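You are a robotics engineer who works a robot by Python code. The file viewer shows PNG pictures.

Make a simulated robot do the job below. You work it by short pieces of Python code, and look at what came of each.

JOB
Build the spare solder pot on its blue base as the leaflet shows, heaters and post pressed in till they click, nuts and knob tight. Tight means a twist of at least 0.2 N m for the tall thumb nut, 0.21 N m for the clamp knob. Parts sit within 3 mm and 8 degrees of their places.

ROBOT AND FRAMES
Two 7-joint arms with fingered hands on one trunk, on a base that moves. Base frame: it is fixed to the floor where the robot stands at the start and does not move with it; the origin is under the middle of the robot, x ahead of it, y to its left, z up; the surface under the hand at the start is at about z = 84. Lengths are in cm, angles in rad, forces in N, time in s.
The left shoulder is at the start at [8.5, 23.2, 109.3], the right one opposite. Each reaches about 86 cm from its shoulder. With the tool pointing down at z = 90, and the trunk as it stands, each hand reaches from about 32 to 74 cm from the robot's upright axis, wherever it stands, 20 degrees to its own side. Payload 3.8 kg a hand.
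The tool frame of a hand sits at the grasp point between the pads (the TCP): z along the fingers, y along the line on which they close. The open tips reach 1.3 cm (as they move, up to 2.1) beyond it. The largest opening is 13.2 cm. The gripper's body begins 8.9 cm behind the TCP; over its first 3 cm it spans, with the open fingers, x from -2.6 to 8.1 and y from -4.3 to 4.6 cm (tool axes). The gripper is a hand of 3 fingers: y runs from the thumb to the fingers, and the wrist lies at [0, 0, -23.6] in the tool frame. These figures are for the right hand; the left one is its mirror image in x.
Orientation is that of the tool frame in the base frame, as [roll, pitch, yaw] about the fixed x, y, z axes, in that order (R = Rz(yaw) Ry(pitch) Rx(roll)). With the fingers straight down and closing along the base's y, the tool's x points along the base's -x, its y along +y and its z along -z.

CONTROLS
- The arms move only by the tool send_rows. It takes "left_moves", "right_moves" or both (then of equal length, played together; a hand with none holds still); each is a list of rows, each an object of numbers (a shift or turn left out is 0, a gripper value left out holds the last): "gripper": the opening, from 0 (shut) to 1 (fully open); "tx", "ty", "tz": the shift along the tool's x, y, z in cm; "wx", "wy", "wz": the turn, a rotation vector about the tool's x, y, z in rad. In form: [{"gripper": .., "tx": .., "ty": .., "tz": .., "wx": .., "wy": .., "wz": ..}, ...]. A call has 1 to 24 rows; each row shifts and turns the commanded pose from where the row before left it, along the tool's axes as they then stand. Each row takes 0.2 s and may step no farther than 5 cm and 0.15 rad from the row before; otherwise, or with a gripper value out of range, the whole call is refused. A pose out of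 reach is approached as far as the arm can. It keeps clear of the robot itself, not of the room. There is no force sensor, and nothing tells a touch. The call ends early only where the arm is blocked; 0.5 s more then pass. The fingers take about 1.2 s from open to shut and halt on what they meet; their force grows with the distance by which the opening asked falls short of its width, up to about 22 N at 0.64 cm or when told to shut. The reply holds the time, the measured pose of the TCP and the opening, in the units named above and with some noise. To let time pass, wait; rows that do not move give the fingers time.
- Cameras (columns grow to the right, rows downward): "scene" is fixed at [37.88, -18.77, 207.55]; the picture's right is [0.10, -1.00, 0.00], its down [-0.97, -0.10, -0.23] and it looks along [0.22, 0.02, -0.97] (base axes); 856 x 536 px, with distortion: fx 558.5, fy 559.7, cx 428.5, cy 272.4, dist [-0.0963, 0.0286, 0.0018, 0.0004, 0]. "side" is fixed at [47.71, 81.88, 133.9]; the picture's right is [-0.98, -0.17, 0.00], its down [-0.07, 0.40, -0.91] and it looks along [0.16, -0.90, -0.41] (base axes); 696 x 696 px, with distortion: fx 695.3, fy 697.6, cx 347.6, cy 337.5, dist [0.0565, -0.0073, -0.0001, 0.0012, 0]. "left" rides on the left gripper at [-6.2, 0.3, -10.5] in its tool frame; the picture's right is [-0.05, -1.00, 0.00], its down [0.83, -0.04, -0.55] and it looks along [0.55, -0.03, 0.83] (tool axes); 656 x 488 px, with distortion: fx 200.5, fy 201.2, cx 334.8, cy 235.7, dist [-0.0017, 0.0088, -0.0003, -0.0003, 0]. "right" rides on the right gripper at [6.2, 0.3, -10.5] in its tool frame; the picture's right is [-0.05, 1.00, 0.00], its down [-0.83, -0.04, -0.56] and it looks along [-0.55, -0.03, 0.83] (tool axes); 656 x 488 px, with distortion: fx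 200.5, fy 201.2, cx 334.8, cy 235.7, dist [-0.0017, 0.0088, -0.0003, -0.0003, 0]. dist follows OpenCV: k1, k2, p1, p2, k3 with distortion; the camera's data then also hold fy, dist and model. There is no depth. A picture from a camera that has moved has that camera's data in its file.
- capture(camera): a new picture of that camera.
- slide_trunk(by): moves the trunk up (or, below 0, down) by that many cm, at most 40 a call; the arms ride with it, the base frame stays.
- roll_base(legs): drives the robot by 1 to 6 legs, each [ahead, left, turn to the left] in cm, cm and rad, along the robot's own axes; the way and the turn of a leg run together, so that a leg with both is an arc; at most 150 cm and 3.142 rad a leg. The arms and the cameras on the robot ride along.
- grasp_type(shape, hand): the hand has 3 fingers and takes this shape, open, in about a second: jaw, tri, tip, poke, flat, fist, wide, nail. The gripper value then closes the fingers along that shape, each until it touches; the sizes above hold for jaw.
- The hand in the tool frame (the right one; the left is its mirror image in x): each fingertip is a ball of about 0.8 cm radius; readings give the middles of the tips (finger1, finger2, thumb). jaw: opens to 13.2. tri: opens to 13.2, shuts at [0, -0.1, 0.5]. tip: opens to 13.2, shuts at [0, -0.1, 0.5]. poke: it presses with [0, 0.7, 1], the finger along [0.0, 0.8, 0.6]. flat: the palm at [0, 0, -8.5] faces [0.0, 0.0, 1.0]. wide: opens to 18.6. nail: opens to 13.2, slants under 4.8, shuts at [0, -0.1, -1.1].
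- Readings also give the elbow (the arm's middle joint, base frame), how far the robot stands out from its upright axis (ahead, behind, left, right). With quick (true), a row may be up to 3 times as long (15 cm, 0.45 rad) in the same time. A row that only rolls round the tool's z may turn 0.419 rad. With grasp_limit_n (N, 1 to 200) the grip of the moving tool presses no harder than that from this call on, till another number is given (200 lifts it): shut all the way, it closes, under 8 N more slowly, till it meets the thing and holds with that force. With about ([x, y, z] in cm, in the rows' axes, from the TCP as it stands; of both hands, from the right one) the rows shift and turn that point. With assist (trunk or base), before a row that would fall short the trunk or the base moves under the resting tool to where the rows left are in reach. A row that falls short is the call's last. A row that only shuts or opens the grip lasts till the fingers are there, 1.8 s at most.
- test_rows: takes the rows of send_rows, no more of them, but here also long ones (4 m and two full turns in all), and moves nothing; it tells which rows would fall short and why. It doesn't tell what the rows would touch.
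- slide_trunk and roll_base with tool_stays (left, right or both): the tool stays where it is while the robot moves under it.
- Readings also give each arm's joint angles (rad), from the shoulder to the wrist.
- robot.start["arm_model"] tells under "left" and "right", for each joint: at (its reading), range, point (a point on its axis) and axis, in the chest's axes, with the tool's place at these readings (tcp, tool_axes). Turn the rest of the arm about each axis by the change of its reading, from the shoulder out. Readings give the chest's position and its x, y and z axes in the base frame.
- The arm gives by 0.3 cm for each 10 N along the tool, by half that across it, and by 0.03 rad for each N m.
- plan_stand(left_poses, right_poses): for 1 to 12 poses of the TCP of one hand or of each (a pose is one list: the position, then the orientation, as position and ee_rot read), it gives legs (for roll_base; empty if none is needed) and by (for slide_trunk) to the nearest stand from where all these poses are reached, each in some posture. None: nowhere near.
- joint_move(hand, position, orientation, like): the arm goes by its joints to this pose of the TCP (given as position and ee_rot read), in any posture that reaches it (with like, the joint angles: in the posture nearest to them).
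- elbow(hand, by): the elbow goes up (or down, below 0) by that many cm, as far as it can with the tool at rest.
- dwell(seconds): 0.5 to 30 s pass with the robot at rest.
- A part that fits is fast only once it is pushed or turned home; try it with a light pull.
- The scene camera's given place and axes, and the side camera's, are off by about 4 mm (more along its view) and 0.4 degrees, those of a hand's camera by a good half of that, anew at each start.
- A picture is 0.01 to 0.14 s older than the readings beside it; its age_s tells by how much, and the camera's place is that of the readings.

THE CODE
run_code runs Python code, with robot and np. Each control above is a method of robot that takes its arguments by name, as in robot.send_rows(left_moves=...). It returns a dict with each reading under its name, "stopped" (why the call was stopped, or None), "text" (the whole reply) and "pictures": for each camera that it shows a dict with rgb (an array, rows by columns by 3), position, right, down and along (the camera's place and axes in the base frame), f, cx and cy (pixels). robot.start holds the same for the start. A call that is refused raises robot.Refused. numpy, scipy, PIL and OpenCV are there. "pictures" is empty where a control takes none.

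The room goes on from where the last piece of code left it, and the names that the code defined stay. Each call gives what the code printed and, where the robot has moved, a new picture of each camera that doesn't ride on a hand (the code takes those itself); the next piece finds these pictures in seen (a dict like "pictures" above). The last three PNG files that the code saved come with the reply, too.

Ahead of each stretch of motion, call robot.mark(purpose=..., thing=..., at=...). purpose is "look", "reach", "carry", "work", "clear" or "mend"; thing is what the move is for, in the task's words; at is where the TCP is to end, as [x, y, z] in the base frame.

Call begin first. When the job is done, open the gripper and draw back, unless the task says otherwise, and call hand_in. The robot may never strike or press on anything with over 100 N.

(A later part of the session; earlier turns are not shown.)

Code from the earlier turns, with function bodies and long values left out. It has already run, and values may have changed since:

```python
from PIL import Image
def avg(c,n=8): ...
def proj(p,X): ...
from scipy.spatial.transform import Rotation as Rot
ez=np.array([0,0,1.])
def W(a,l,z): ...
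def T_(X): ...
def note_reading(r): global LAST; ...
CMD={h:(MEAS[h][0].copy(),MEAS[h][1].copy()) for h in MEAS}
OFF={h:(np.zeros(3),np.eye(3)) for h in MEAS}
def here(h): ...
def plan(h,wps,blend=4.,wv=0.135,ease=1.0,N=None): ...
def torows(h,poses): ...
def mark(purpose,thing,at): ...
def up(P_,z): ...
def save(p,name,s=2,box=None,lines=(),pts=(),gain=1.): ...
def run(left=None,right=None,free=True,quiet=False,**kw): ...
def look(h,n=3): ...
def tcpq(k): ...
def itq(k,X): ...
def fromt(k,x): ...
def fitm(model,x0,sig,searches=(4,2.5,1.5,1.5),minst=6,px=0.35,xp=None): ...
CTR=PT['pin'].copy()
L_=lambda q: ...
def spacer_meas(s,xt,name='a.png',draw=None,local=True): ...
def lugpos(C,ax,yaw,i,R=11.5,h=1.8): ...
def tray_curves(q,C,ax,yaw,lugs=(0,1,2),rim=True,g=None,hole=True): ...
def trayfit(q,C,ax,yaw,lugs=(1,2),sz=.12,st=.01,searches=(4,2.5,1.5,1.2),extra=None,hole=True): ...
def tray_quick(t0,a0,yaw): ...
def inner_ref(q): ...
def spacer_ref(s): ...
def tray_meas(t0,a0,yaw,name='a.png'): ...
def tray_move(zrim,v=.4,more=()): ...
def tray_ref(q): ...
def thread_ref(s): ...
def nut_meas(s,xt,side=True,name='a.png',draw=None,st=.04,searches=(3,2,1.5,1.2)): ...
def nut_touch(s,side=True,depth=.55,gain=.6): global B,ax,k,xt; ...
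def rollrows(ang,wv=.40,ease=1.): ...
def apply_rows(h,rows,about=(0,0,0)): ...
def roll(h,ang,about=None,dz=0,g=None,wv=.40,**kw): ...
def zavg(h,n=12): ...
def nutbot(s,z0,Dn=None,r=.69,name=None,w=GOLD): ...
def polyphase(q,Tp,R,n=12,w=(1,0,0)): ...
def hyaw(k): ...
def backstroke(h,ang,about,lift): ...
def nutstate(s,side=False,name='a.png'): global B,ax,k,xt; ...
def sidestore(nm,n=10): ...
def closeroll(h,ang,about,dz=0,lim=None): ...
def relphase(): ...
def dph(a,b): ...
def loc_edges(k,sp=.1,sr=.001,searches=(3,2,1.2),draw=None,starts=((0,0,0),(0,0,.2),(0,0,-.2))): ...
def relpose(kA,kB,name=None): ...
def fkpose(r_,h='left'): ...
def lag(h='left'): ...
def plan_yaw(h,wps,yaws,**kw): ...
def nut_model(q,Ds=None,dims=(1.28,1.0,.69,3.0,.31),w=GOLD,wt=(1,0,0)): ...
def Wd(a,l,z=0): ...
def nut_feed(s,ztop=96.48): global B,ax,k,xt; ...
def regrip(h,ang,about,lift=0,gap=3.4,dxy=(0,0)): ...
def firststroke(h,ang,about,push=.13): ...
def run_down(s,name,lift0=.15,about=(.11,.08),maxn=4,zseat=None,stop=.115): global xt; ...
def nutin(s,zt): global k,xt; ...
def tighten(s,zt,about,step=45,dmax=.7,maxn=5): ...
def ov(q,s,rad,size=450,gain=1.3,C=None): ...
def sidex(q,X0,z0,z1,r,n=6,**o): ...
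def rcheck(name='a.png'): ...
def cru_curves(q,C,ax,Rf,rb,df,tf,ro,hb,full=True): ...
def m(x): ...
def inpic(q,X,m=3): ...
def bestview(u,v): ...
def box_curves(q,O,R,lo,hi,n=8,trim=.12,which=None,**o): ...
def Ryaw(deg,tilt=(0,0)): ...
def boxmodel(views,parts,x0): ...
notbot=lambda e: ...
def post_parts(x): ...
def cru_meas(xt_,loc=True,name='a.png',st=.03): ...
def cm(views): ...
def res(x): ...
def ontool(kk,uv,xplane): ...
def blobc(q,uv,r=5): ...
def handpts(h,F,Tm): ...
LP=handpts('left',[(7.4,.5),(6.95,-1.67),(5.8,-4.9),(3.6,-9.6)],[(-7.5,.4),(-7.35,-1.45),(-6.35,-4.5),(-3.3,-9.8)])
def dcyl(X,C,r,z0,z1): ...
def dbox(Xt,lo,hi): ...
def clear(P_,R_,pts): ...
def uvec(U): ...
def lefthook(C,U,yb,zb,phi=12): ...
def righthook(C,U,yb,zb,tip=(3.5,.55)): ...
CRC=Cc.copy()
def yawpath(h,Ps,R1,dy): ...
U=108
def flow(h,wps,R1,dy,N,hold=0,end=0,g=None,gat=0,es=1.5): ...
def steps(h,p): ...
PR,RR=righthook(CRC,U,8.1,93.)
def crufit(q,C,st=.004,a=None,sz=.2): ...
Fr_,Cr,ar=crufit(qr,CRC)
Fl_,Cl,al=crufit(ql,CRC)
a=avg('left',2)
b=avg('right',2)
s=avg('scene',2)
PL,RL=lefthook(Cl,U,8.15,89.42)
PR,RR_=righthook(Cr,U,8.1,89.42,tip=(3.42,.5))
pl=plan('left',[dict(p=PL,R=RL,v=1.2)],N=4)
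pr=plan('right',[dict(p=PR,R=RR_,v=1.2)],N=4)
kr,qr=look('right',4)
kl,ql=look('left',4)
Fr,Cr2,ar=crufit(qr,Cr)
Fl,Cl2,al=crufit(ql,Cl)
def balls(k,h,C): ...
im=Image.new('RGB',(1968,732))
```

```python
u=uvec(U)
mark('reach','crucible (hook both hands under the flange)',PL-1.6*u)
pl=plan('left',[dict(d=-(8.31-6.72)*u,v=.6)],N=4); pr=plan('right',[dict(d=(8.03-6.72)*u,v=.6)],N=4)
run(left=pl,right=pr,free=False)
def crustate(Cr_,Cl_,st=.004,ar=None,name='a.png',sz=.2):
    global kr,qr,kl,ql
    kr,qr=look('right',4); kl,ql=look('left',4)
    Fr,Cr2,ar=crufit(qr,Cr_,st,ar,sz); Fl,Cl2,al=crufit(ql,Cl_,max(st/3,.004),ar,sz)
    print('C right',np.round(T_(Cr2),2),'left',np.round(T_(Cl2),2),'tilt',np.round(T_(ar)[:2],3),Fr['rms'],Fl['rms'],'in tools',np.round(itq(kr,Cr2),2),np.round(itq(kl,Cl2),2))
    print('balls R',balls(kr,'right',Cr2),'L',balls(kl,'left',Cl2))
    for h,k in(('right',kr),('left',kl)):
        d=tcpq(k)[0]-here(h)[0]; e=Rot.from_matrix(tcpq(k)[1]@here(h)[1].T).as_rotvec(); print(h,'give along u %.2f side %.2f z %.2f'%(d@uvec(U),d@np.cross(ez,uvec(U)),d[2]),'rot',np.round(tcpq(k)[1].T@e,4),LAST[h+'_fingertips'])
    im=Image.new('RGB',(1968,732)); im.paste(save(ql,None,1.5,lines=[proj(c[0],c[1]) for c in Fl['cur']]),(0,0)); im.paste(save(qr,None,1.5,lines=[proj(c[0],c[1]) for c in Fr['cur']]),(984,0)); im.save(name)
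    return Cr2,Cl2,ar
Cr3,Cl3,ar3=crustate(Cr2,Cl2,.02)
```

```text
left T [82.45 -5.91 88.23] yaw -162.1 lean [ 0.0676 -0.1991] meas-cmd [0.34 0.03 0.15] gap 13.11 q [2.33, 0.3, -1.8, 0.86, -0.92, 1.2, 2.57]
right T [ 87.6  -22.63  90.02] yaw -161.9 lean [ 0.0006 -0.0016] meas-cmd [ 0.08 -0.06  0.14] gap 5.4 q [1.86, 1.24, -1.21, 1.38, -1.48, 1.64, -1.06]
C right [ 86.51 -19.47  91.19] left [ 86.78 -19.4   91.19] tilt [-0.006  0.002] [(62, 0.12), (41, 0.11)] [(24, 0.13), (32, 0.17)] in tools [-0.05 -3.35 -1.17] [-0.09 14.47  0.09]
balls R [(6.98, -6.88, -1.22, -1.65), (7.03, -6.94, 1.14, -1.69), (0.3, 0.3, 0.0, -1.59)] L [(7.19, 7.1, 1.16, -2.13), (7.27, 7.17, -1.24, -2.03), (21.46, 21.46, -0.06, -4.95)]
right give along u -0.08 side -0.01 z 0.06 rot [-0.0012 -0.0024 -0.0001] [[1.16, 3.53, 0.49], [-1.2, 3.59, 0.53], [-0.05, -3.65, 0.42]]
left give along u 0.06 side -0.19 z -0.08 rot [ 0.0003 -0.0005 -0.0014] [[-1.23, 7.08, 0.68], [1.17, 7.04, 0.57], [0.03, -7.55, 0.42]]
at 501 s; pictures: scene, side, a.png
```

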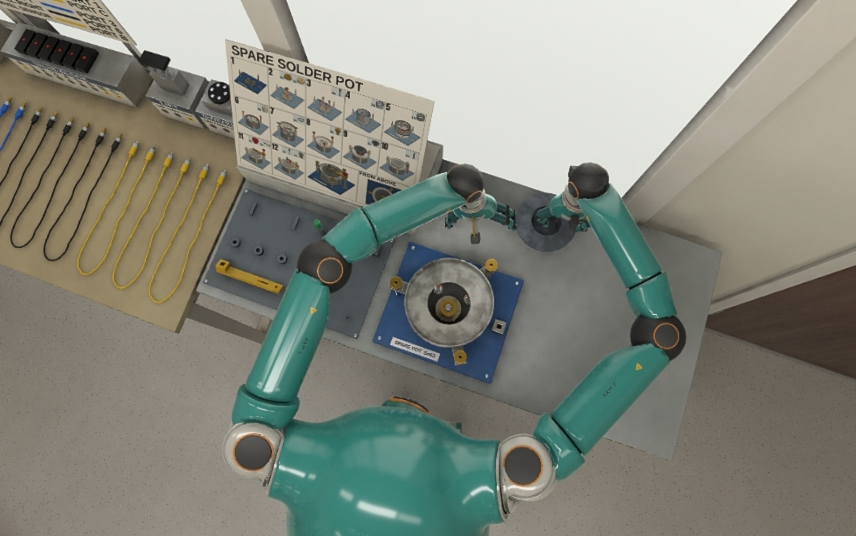

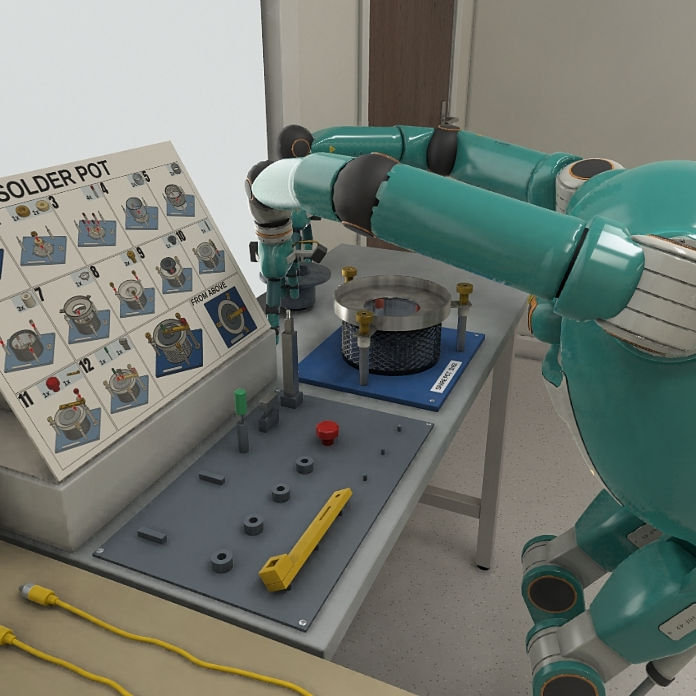

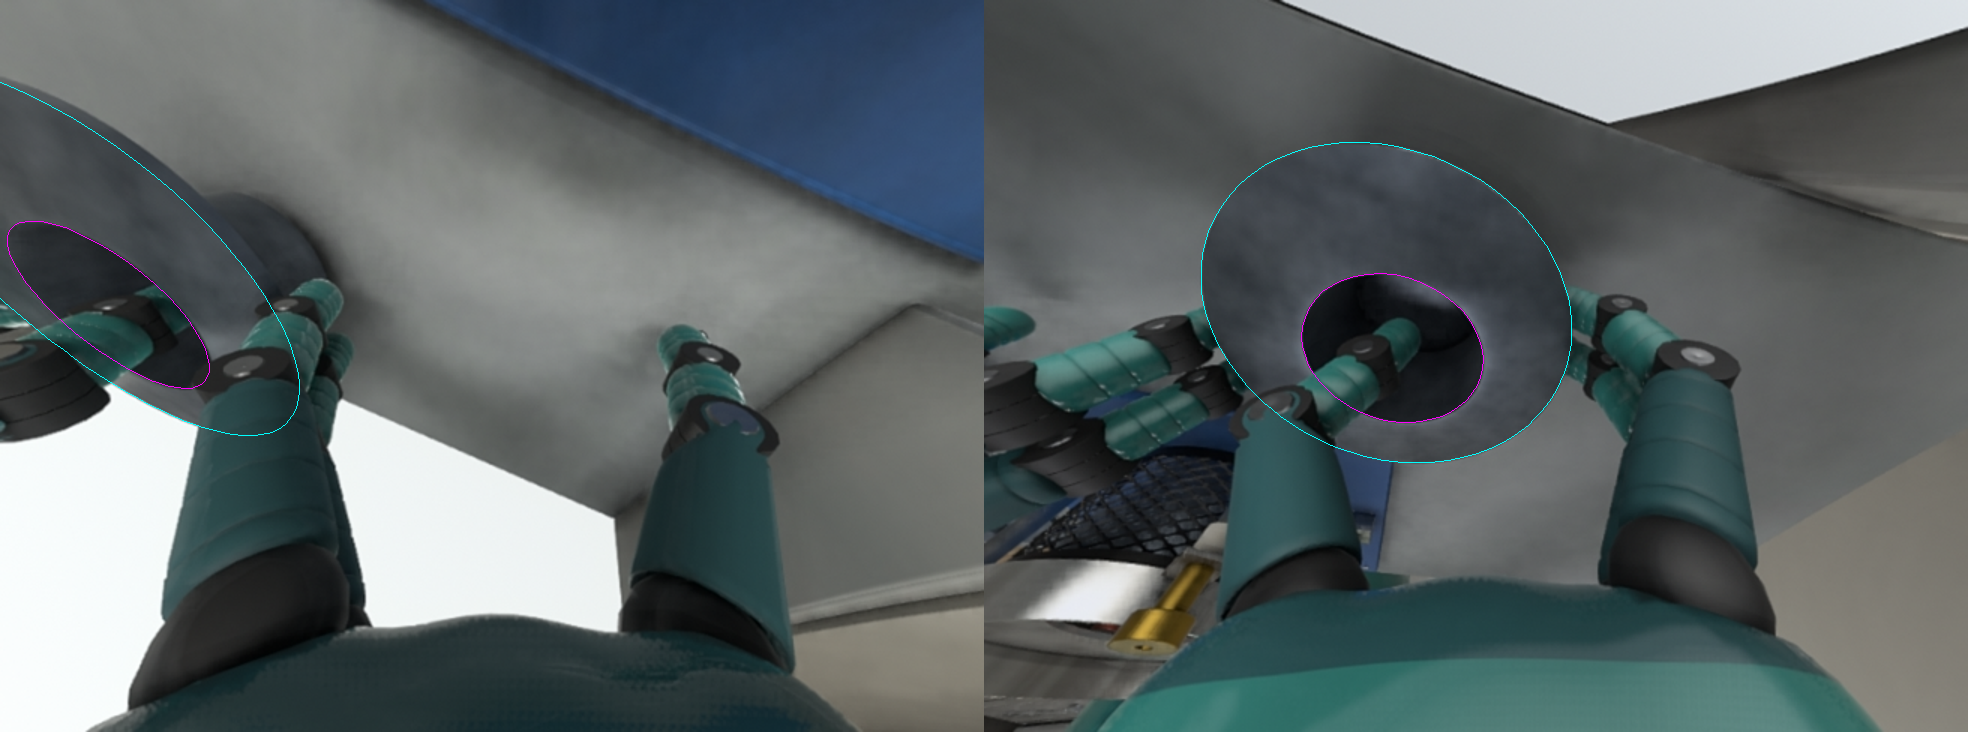

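```python
pl=plan('left',[dict(d=-.5*u+.15*ez,v=.3)],N=2); pr=plan('right',[dict(d=.22*u,v=.3)],N=2)
run(left=pl,right=pr,free=False)
Cr3,Cl3,ar3=crustate(Cr3,Cl3,.02)
```

```text
left T [82.53 -6.2  88.33] yaw -162.1 lean [ 0.0667 -0.1941] meas-cmd [0.27 0.21 0.1 ] gap 13.1 q [2.32, 0.28, -1.8, 0.83, -0.92, 1.21, 2.56]
right T [ 87.69 -22.6   89.76] yaw -162.1 lean [ 0.001 -0.001] meas-cmd [ 0.23 -0.23 -0.13] gap 5.58 q [1.86, 1.23, -1.21, 1.38, -1.48, 1.64, -1.06]
C right [ 86.78 -19.82  91.12] left [ 86.79 -19.68  91.28] tilt [-0.005  0.002] [(58, 0.12), (43, 0.14)] [(23, 0.19), (28, 0.15)] in tools [-0.01 -2.92 -1.37] [-1.600e-01  1.444e+01  1.000e-02]
balls R [(6.79, -6.68, -1.2, -1.85), (6.81, -6.7, 1.21, -1.83), (0.73, 0.73, 0.04, -1.79)] L [(7.15, 7.06, 1.12, -2.11), (7.06, 6.94, -1.34, -2.03), (21.44, 21.44, -0.12, -4.91)]
right give along u -0.29 side -0.11 z -0.20 rot [-0.0008 -0.0019  0.0031] [[1.2, 3.76, 0.49], [-1.21, 3.78, 0.47], [-0.05, -3.65, 0.42]]
left give along u 0.26 side -0.17 z -0.13 rot [ 0.0054  0.0002 -0.0018] [[-1.26, 7.09, 0.62], [1.2, 7.24, 0.58], [0.03, -7.55, 0.42]]
at 501 s; pictures: scene, side, a.png
```

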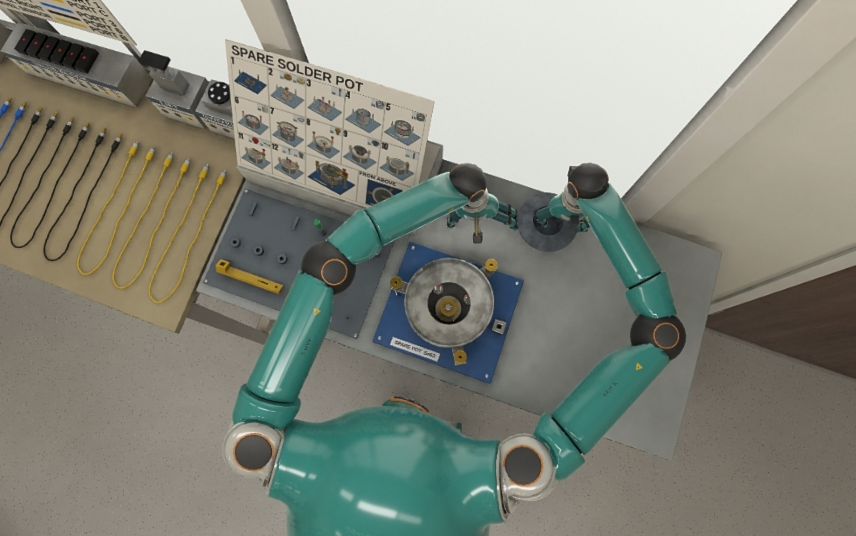

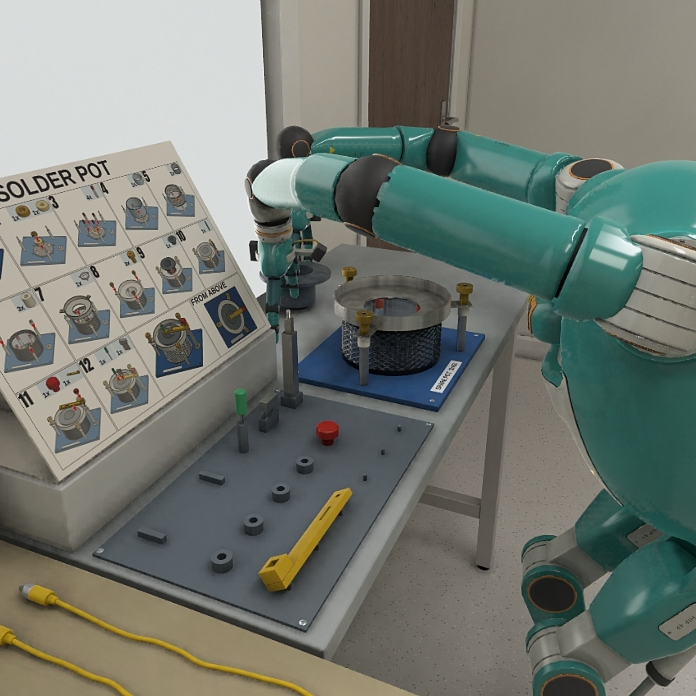

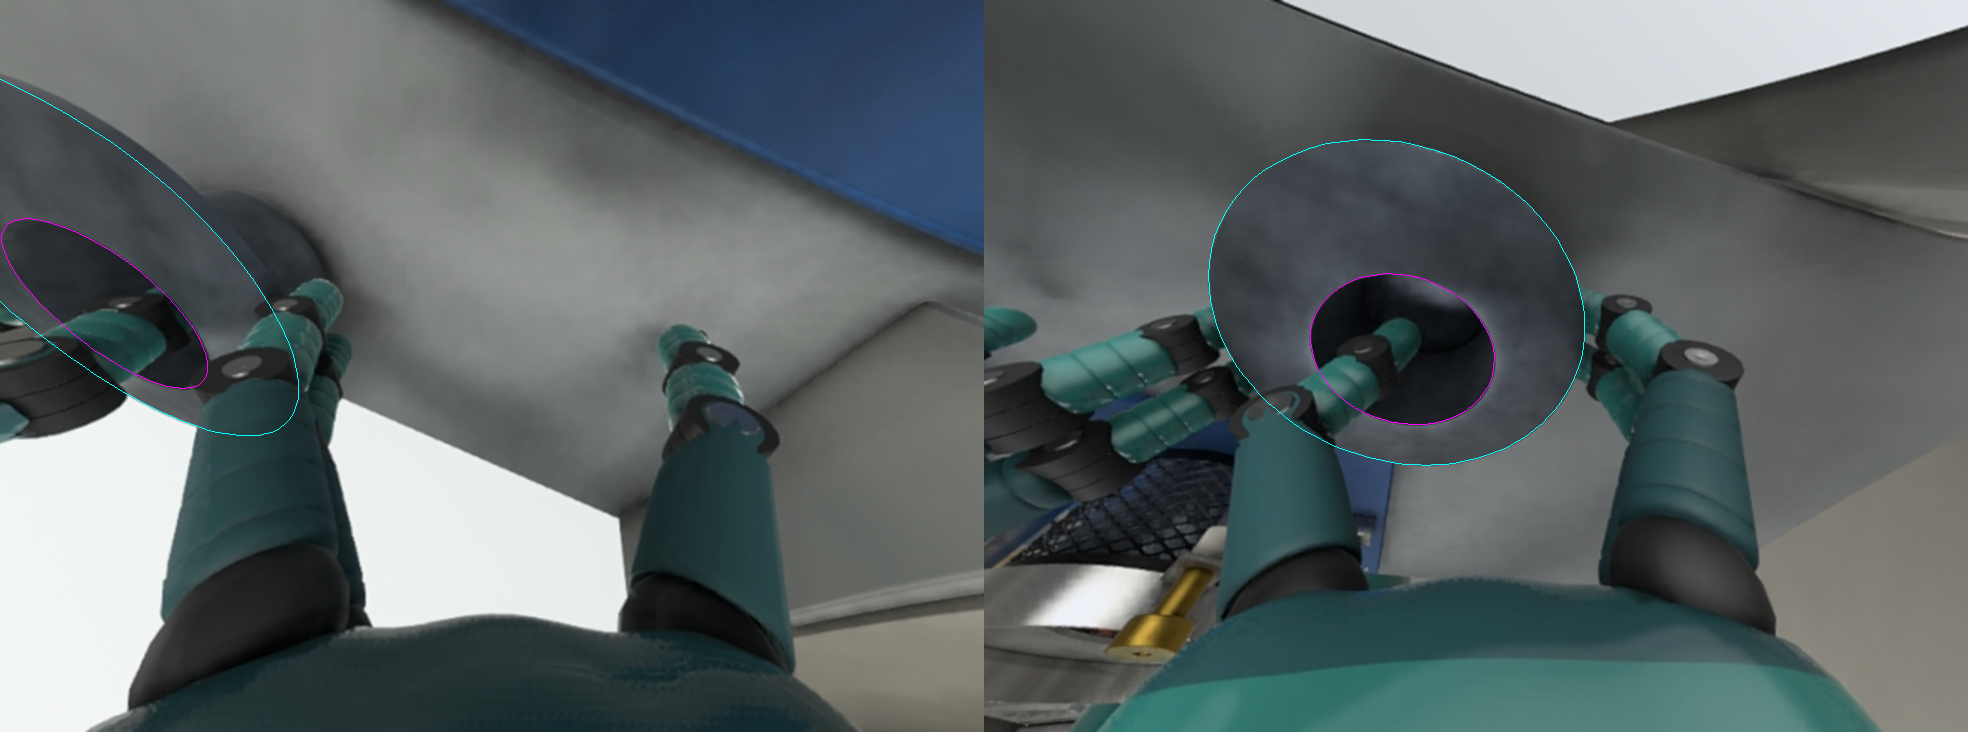

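```python
mark('carry','crucible',here('left')[0]+1.5*ez)
pl=plan('left',[dict(d=1.5*ez,v=.6)],N=3); pr=plan('right',[dict(d=1.5*ez,v=.6)],N=3)
run(left=pl,right=pr,free=False)
Cr4,Cl4,ar4=crustate(Cr3+1.3*ez,Cl3+1.3*ez,.02,sz=.4)
```

```text
left T [82.57 -6.11 89.39] yaw -162.1 lean [ 0.0635 -0.182 ] meas-cmd [ 0.31  0.3  -0.34] gap 13.11 q [2.34, 0.28, -1.79, 0.82, -0.92, 1.25, 2.56]
right T [ 87.66 -22.73  91.08] yaw -162.4 lean [-0.0032 -0.0011] meas-cmd [ 0.21 -0.36 -0.3 ] gap 5.36 q [1.88, 1.24, -1.2, 1.37, -1.47, 1.66, -1.06]
C right [ 86.69 -19.79  92.36] left [ 86.84 -19.67  92.33] tilt [-0.009 -0.003] [(63, 0.11), (41, 0.1)] [(22, 0.22), (25, 0.17)] in tools [-0.04 -3.1  -1.28] [-0.16 14.51 -0.14]
balls R [(6.79, -6.71, -1.04, -1.92), (6.71, -6.61, 1.16, -1.79), (0.55, 0.55, 0.01, -1.7)] L [(7.02, 6.95, 1.0, -2.14), (7.06, 6.94, -1.31, -2.16), (21.54, 21.54, -0.16, -4.8)]
right give along u -0.42 side -0.05 z -0.37 rot [ 0.0004 -0.006   0.0073] [[1.04, 3.6, 0.63], [-1.16, 3.51, 0.51], [-0.05, -3.65, 0.42]]
left give along u 0.34 side -0.24 z -0.57 rot [0.0182 0.0009 0.    ] [[-1.15, 7.28, 0.62], [1.16, 7.29, 0.65], [0.03, -7.55, 0.42]]
at 503 s; pictures: scene, side, a.png
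```

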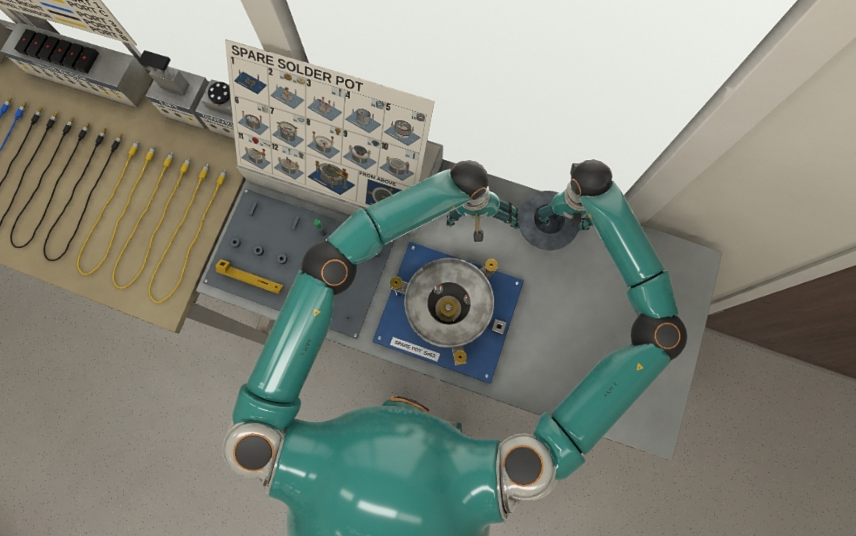

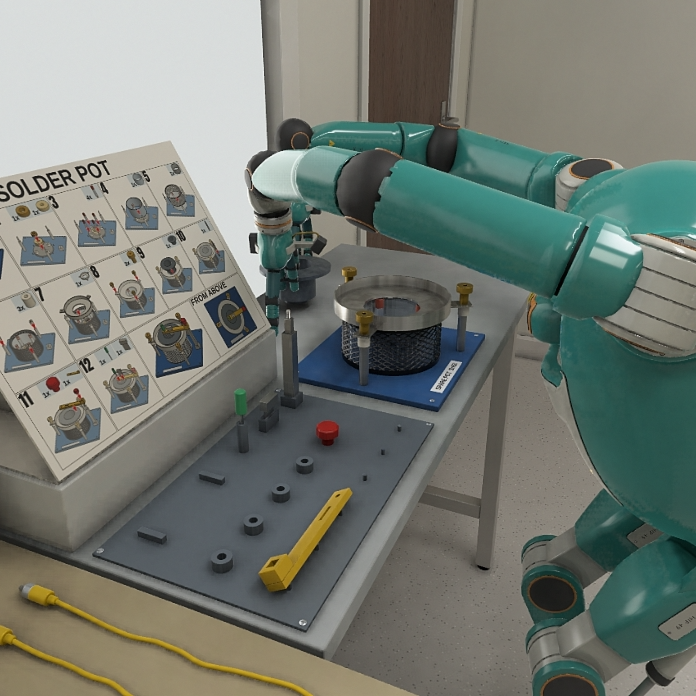

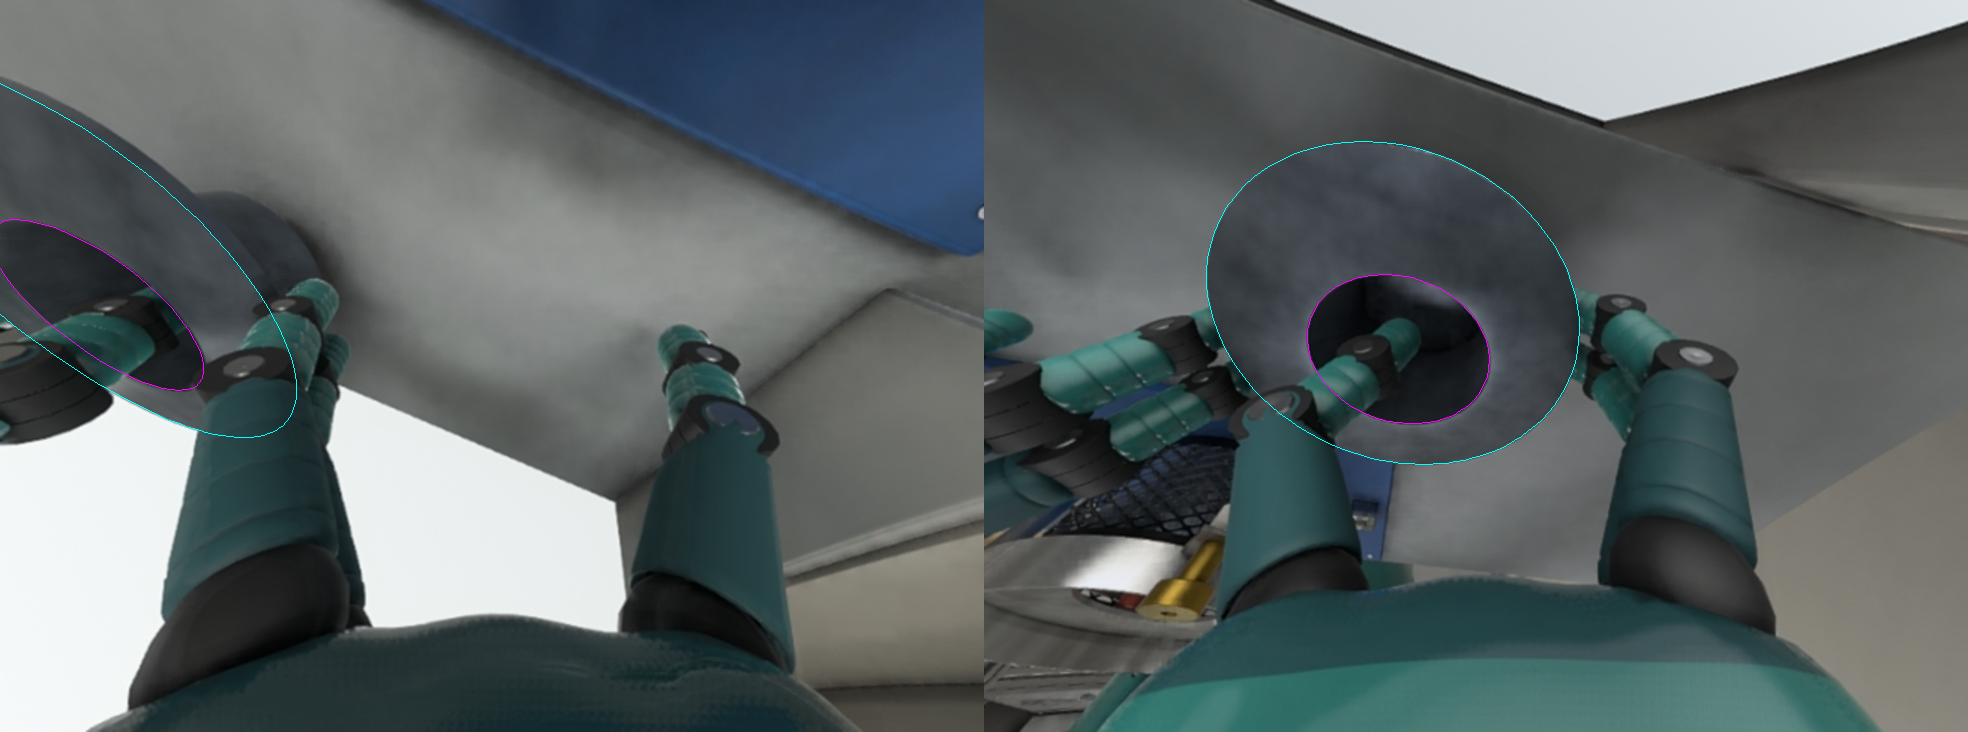

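```python
Cr4,Cl4,ar4=crustate(Cr4,Cl4,.02,sz=.3,name='b.png')
def both(Cnow,wps,dU,N,hold=0,end=0,es=1.5):
    """rigid move of both hands; wps are crucible centres"""
    w=[];prev=Cnow
    for x in wps: w.append(dict(d=x['p']-prev,v=x.get('v',2.),b=x.get('b',4.))); prev=x['p']
    p=plan('right',w,N=N,ease=es); D=[a[0]-CMD['right'][0] for a in p]
    n=N-hold-end; kk=np.arange(n)+.5; sp=np.minimum(1,np.minimum(kk,n-kk)/1.5); t=np.r_[np.zeros(hold),np.cumsum(sp)/sp.sum(),np.ones(end)]
    out={}
    for h in('left','right'):
        P0,R0=CMD[h]; out[h]=[]
        for d,t_ in zip(D,t):
            Q=Rot.from_euler('z',dU*t_,degrees=True).as_matrix(); out[h].append((Cnow+d+Q@(P0-Cnow),Q@R0,None))
    return out,[Cnow+d for d in D]
Cn=(Cr4+Cl4)/2
wp=[dict(p=W(85.3,-18.8,99.5),b=3),dict(p=W(81.0,-16.3,104.5),b=3),dict(p=up(CTR,104.5))]
o,Cs=both(Cn,wp,-7,22,hold=2)
for i,c in enumerate(Cs): print(np.round(T_(c),1),clear(o['left'][i][0]+OFF['left'][0],OFF['left'][1]@o['left'][i][1],LP))
print(steps('left',o['left']),steps('right',o['right']))
r=robot.test_rows(left_moves=torows('left',o['left']),right_moves=torows('right',o['right'])); print(r['text'])
```

```text
C right [ 86.68 -19.79  92.36] left [ 86.85 -19.68  92.32] tilt [-0.009 -0.003] [(64, 0.11), (41, 0.1)] [(23, 0.21), (25, 0.2)] in tools [-0.04 -3.1  -1.28] [-0.15 14.53 -0.13]
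balls R [(6.79, -6.71, -1.04, -1.91), (6.71, -6.61, 1.16, -1.79), (0.55, 0.55, 0.01, -1.7)] L [(7.04, 6.96, 1.01, -2.14), (7.07, 6.95, -1.3, -2.16), (21.56, 21.56, -0.15, -4.79)]
right give along u -0.42 side -0.05 z -0.37 rot [ 0.0004 -0.006   0.0073] [[1.04, 3.6, 0.63], [-1.16, 3.51, 0.51], [-0.05, -3.65, 0.42]]
left give along u 0.34 side -0.24 z -0.57 rot [0.0182 0.0009 0.    ] [[-1.15, 7.28, 0.62], [1.16, 7.29, 0.65], [0.03, -7.55, 0.42]]
[ 86.6 -19.7  92.9] {'tray': 4.5, 'nuts': 4.1, 'base': 6.3, 'stand': 4.6, 'table': 3.7, 'post': 15.7}
[ 86.3 -19.4  94.6] {'tray': 5.8, 'nuts': 5.5, 'base': 7.0, 'stand': 4.3, 'table': 5.4, 'post': 15.3}
[ 86.  -19.2  96.3] {'tray': 7.4, 'nuts': 7.1, 'base': 8.0, 'stand': 4.1, 'table': 7.1, 'post': 14.9}
[ 85.5 -18.9  98. ] {'tray': 8.1, 'nuts': 8.6, 'base': 9.3, 'stand': 3.8, 'table': 8.8, 'post': 14.5}
[ 84.9 -18.6  99.6] {'tray': 7.9, 'nuts': 8.4, 'base': 10.4, 'stand': 3.3, 'table': 10.4, 'post': 13.9}
[ 84. -18. 101.] {'tray': 7.6, 'nuts': 8.0, 'base': 11.4, 'stand': 2.8, 'table': 11.8, 'post': 13.0}
[ 82.9 -17.4 102.3] {'tray': 7.5, 'nuts': 7.6, 'base': 12.4, 'stand': 2.1, 'table': 13.1, 'post': 12.0}
[ 81.8 -16.7 103.4] {'tray': 7.4, 'nuts': 7.5, 'base': 13.3, 'stand': 1.4, 'table': 14.2, 'post': 11.0}
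[ 80.4 -16.  104.1] {'tray': 7.4, 'nuts': 7.2, 'base': 14.0, 'stand': 0.7, 'table': 14.9, 'post': 9.8}
[ 78.9 -15.1 104.5] {'tray': 7.2, 'nuts': 6.9, 'base': 14.3, 'stand': 1.0, 'table': 15.3, 'post': 8.6}
[ 77.4 -14.2 104.5] {'tray': 7.0, 'nuts': 6.6, 'base': 14.3, 'stand': 0.8, 'table': 15.3, 'post': 7.3}
[ 75.9 -13.3 104.5] {'tray': 6.9, 'nuts': 6.6, 'base': 14.3, 'stand': 1.9, 'table': 15.3, 'post': 6.1}
[ 74.4 -12.5 104.5] {'tray': 6.9, 'nuts': 6.6, 'base': 14.3, 'stand': 3.0, 'table': 15.3, 'post': 5.1}
[ 72.8 -11.6 104.5] {'tray': 7.1, 'nuts': 5.8, 'base': 14.3, 'stand': 4.1, 'table': 15.3, 'post': 4.4}
[ 71.3 -10.7 104.5] {'tray': 7.3, 'nuts': 5.2, 'base': 14.4, 'stand': 5.2, 'table': 15.3, 'post': 4.0}
[ 69.8  -9.8 104.5] {'tray': 7.3, 'nuts': 4.9, 'base': 14.5, 'stand': 6.4, 'table': 15.3, 'post': 4.1}
[ 68.3  -8.9 104.5] {'tray': 7.3, 'nuts': 5.1, 'base': 14.7, 'stand': 7.6, 'table': 15.3, 'post': 4.6}
[ 66.8  -8.1 104.5] {'tray': 7.3, 'nuts': 5.5, 'base': 14.9, 'stand': 8.8, 'table': 15.3, 'post': 5.5}
[ 65.3  -7.2 104.5] {'tray': 7.3, 'nuts': 6.3, 'base': 15.2, 'stand': 10.0, 'table': 15.3, 'post': 6.5}
[ 63.7  -6.3 104.5] {'tray': 7.3, 'nuts': 7.2, 'base': 15.5, 'stand': 11.3, 'table': 15.3, 'post': 7.8}
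[ 62.2  -5.4 104.5] {'tray': 7.3, 'nuts': 7.1, 'base': 15.9, 'stand': 12.7, 'table': 15.3, 'post': 9.1}
[ 61.7  -5.1 104.5] {'tray': 7.3, 'nuts': 7.0, 'base': 16.0, 'stand': 13.1, 'table': 15.3, 'post': 9.6}
(np.float64(1.75), np.float64(0.007)) (np.float64(1.77), np.float64(0.007))
every row is in reach
left fingertips at the last pose, as now bent (base frame): [[57.8, -13.1, 103.2], [60.2, -13.3, 103.2], [59.7, 1.2, 100.2]]
right fingertips at the last pose, as now bent (base frame): [[59.4, -26.0, 103.0], [57.0, -25.9, 103.1], [58.6, -18.9, 103.1]]
at 503 s; pictures: scene, side, b.png
```

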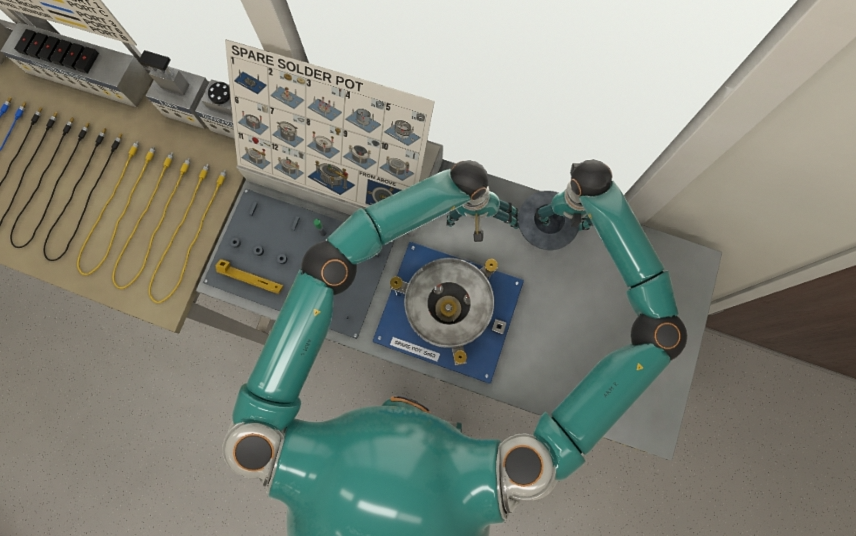

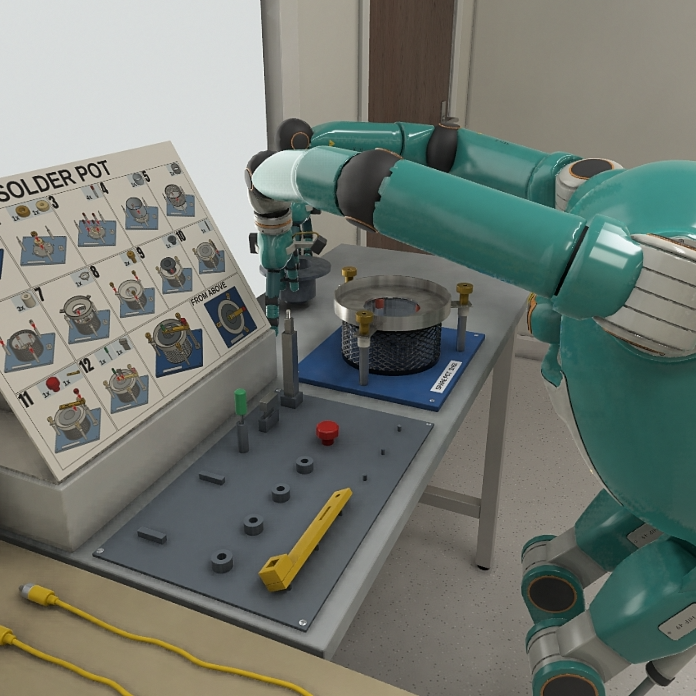

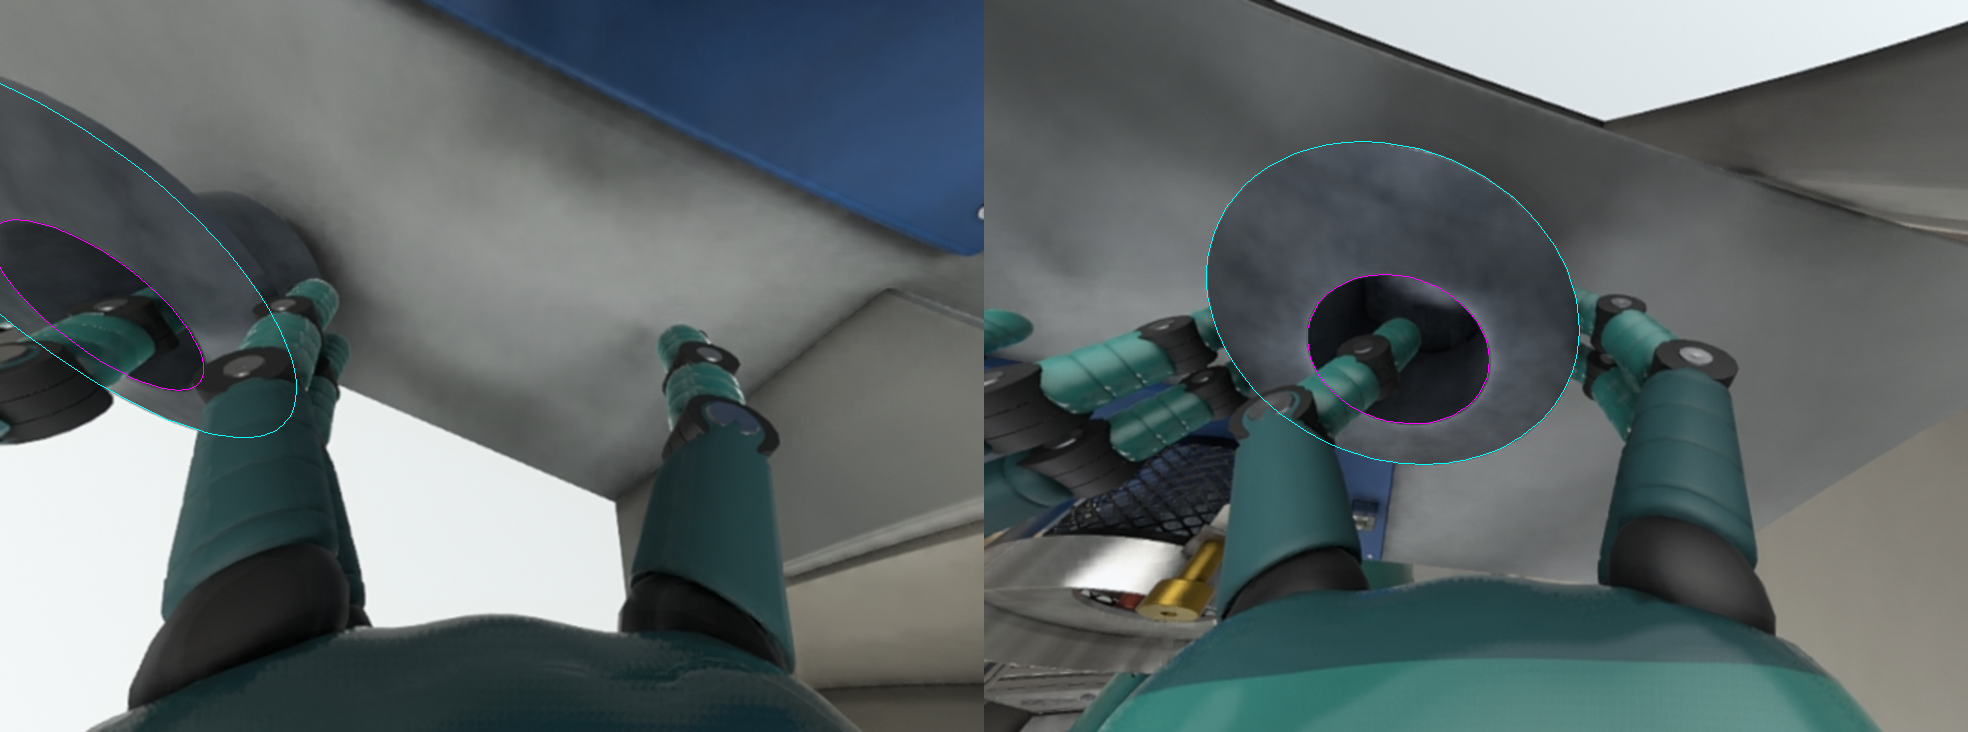

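```python
wp=[dict(p=W(85.3,-18.8,99.5),b=3),dict(p=W(81.0,-16.3,104.5))]
o,Cs=both(Cn,wp,-2.5,10,hold=1)
mark('carry','crucible',o['left'][-1][0]+OFF['left'][0])
run(left=o['left'],right=o['right'],free=False); U=105.5
Cr5,Cl5,ar5=crustate(fromt(look('right',1)[0],(-.04,-3.1,-1.28)),fromt(look('left',1)[0],(-.15,14.53,-.13)),.03,sz=.3)
```

```text
left T [ 77.3   -2.48 101.59] yaw -164.5 lean [ 0.0503 -0.1835] meas-cmd [ 0.22  0.32 -0.31] gap 13.11 q [2.53, 0.53, -1.73, 1.12, -0.87, 1.36, 2.62]
right T [ 81.94 -19.32 103.15] yaw -164.9 lean [-0.0092 -0.0038] meas-cmd [ 0.37 -0.36 -0.39] gap 5.33 q [2.14, 1.26, -1.21, 1.48, -1.32, 1.87, -0.84]
C right [ 81.12 -16.32 104.51] left [ 81.14 -16.44 104.55] tilt [-0.016 -0.   ] [(64, 0.12), (42, 0.32)] [(19, 0.11), (25, 0.24)] in tools [-0.02 -3.11 -1.37] [-0.1  14.78 -0.15]
balls R [(6.75, -6.66, -1.11, -1.96), (6.72, -6.61, 1.2, -1.86), (0.54, 0.54, 0.04, -1.79)] L [(7.13, 7.04, 1.12, -1.99), (7.15, 7.05, -1.22, -2.04), (21.82, 21.82, -0.03, -4.81)]
right give along u -0.45 side -0.22 z -0.46 rot [-0.001  -0.0123  0.0074] [[1.15, 3.54, 0.59], [-1.16, 3.51, 0.51], [-0.05, -3.65, 0.42]]
left give along u 0.39 side -0.14 z -0.53 rot [ 0.0205 -0.0035 -0.0032] [[-1.19, 7.49, 0.47], [1.15, 7.48, 0.51], [0.03, -7.55, 0.42]]
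at 505 s; pictures: scene, side, a.png
```

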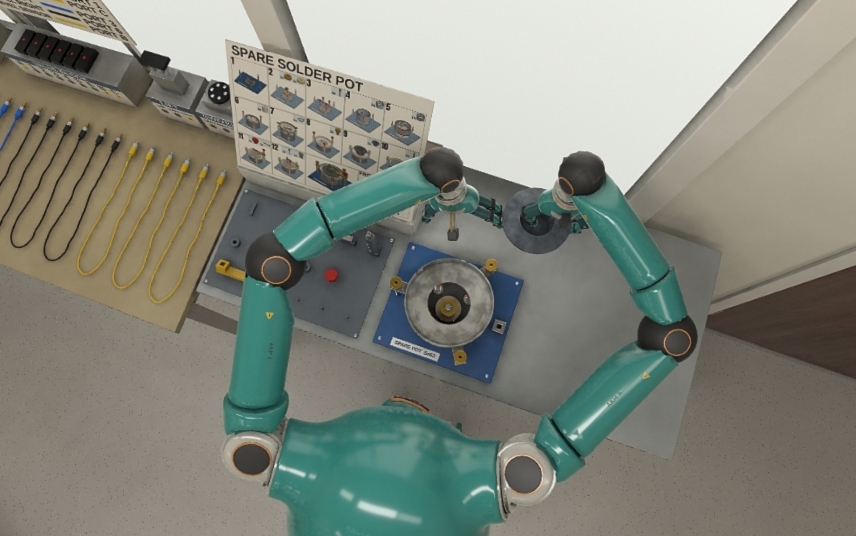

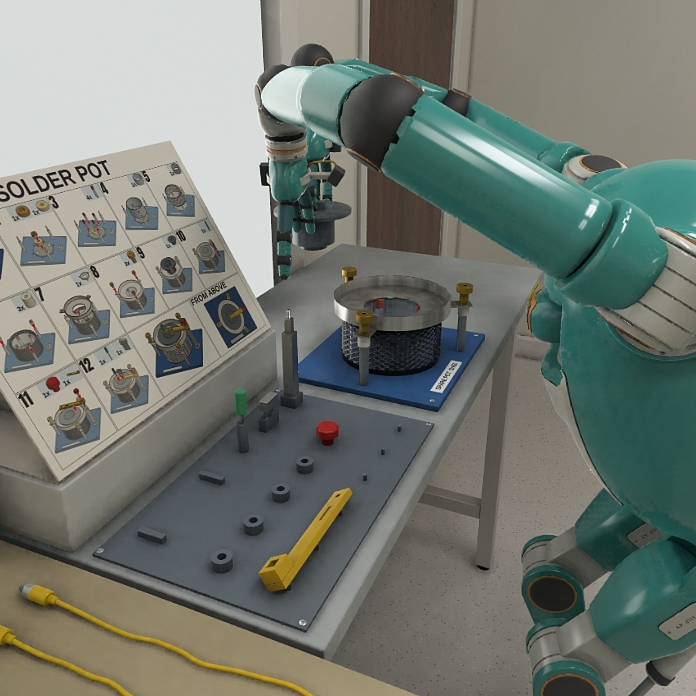

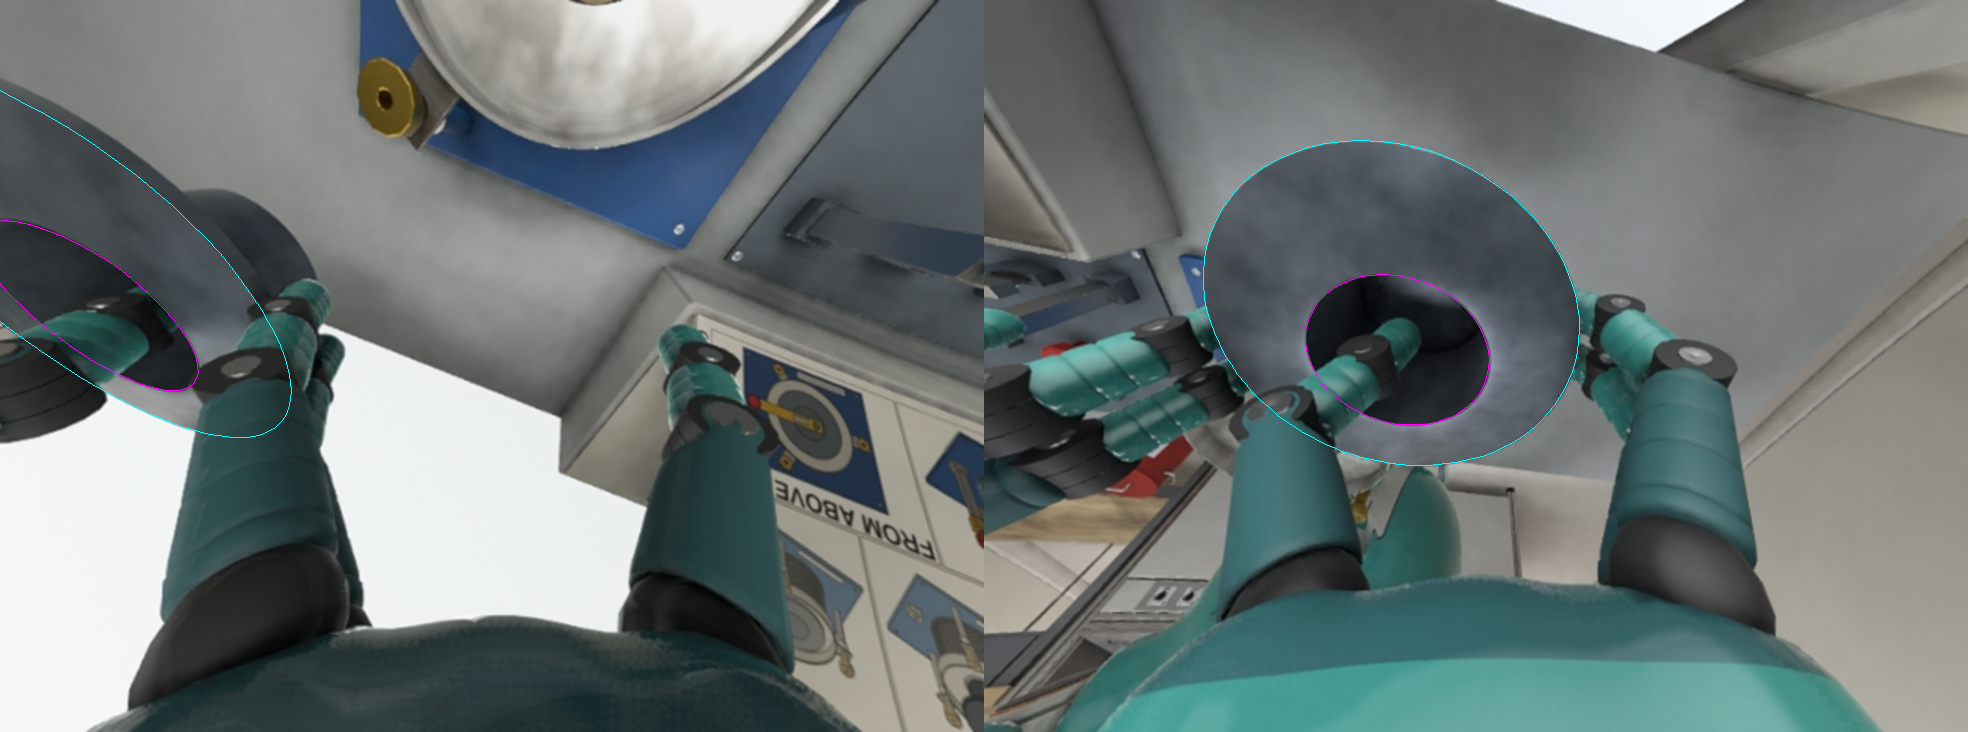

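```python
Cn=(Cr5+Cl5)/2
wp=[dict(p=W(68.0,-8.8,104.5),b=3),dict(p=up(CTR,103.3))]
o,Cs=both(Cn,wp,-4.5,14)
print(steps('left',o['left']))
mark('carry','crucible',o['left'][-1][0]+OFF['left'][0])
run(left=o['left'],right=o['right'],free=False); U=101
Cr6,Cl6,ar6=crustate(fromt(look('right',1)[0],(-.02,-3.11,-1.37)),fromt(look('left',1)[0],(-.1,14.78,-.15)),.03,sz=.3)
```

```text
(np.float64(1.72), np.float64(0.006))
left T [ 58.98   8.96 100.44] yaw -169.0 lean [ 0.0317 -0.1922] meas-cmd [ 0.24  0.25 -0.22] gap 13.04 q [2.69, 1.18, -1.79, 2.08, -0.92, 1.19, 2.81]
right T [ 62.22  -7.94 102.02] yaw -169.4 lean [-0.0078 -0.0067] meas-cmd [ 0.28 -0.19 -0.29] gap 5.33 q [2.27, 1.14, -1.18, 2.08, -1.09, 1.71, -0.0]
C right [ 61.64  -4.91 103.37] left [ 61.77  -5.26 103.41] tilt [-0.035 -0.013] [(50, 0.2), (42, 0.16)] [(23, 0.08), (20, 0.25)] in tools [-0.03 -3.08 -1.36] [-0.06 14.79 -0.09]
balls R [(6.73, -6.64, -1.11, -1.93), (6.7, -6.59, 1.2, -1.83), (0.56, 0.56, 0.04, -1.79)] L [(7.31, 7.22, 1.15, -2.03), (7.21, 7.1, -1.25, -2.08), (21.82, 21.82, 0.04, -4.85)]
right give along u -0.25 side -0.20 z -0.36 rot [-0.0053 -0.0111  0.0081] [[1.15, 3.54, 0.59], [-1.16, 3.51, 0.51], [-0.05, -3.65, 0.42]]
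left give along u 0.32 side -0.12 z -0.45 rot [ 0.0158 -0.008  -0.0046] [[-1.17, 7.31, 0.5], [1.23, 7.43, 0.56], [0.03, -7.55, 0.42]]
at 508 s; pictures: scene, side, a.png
```

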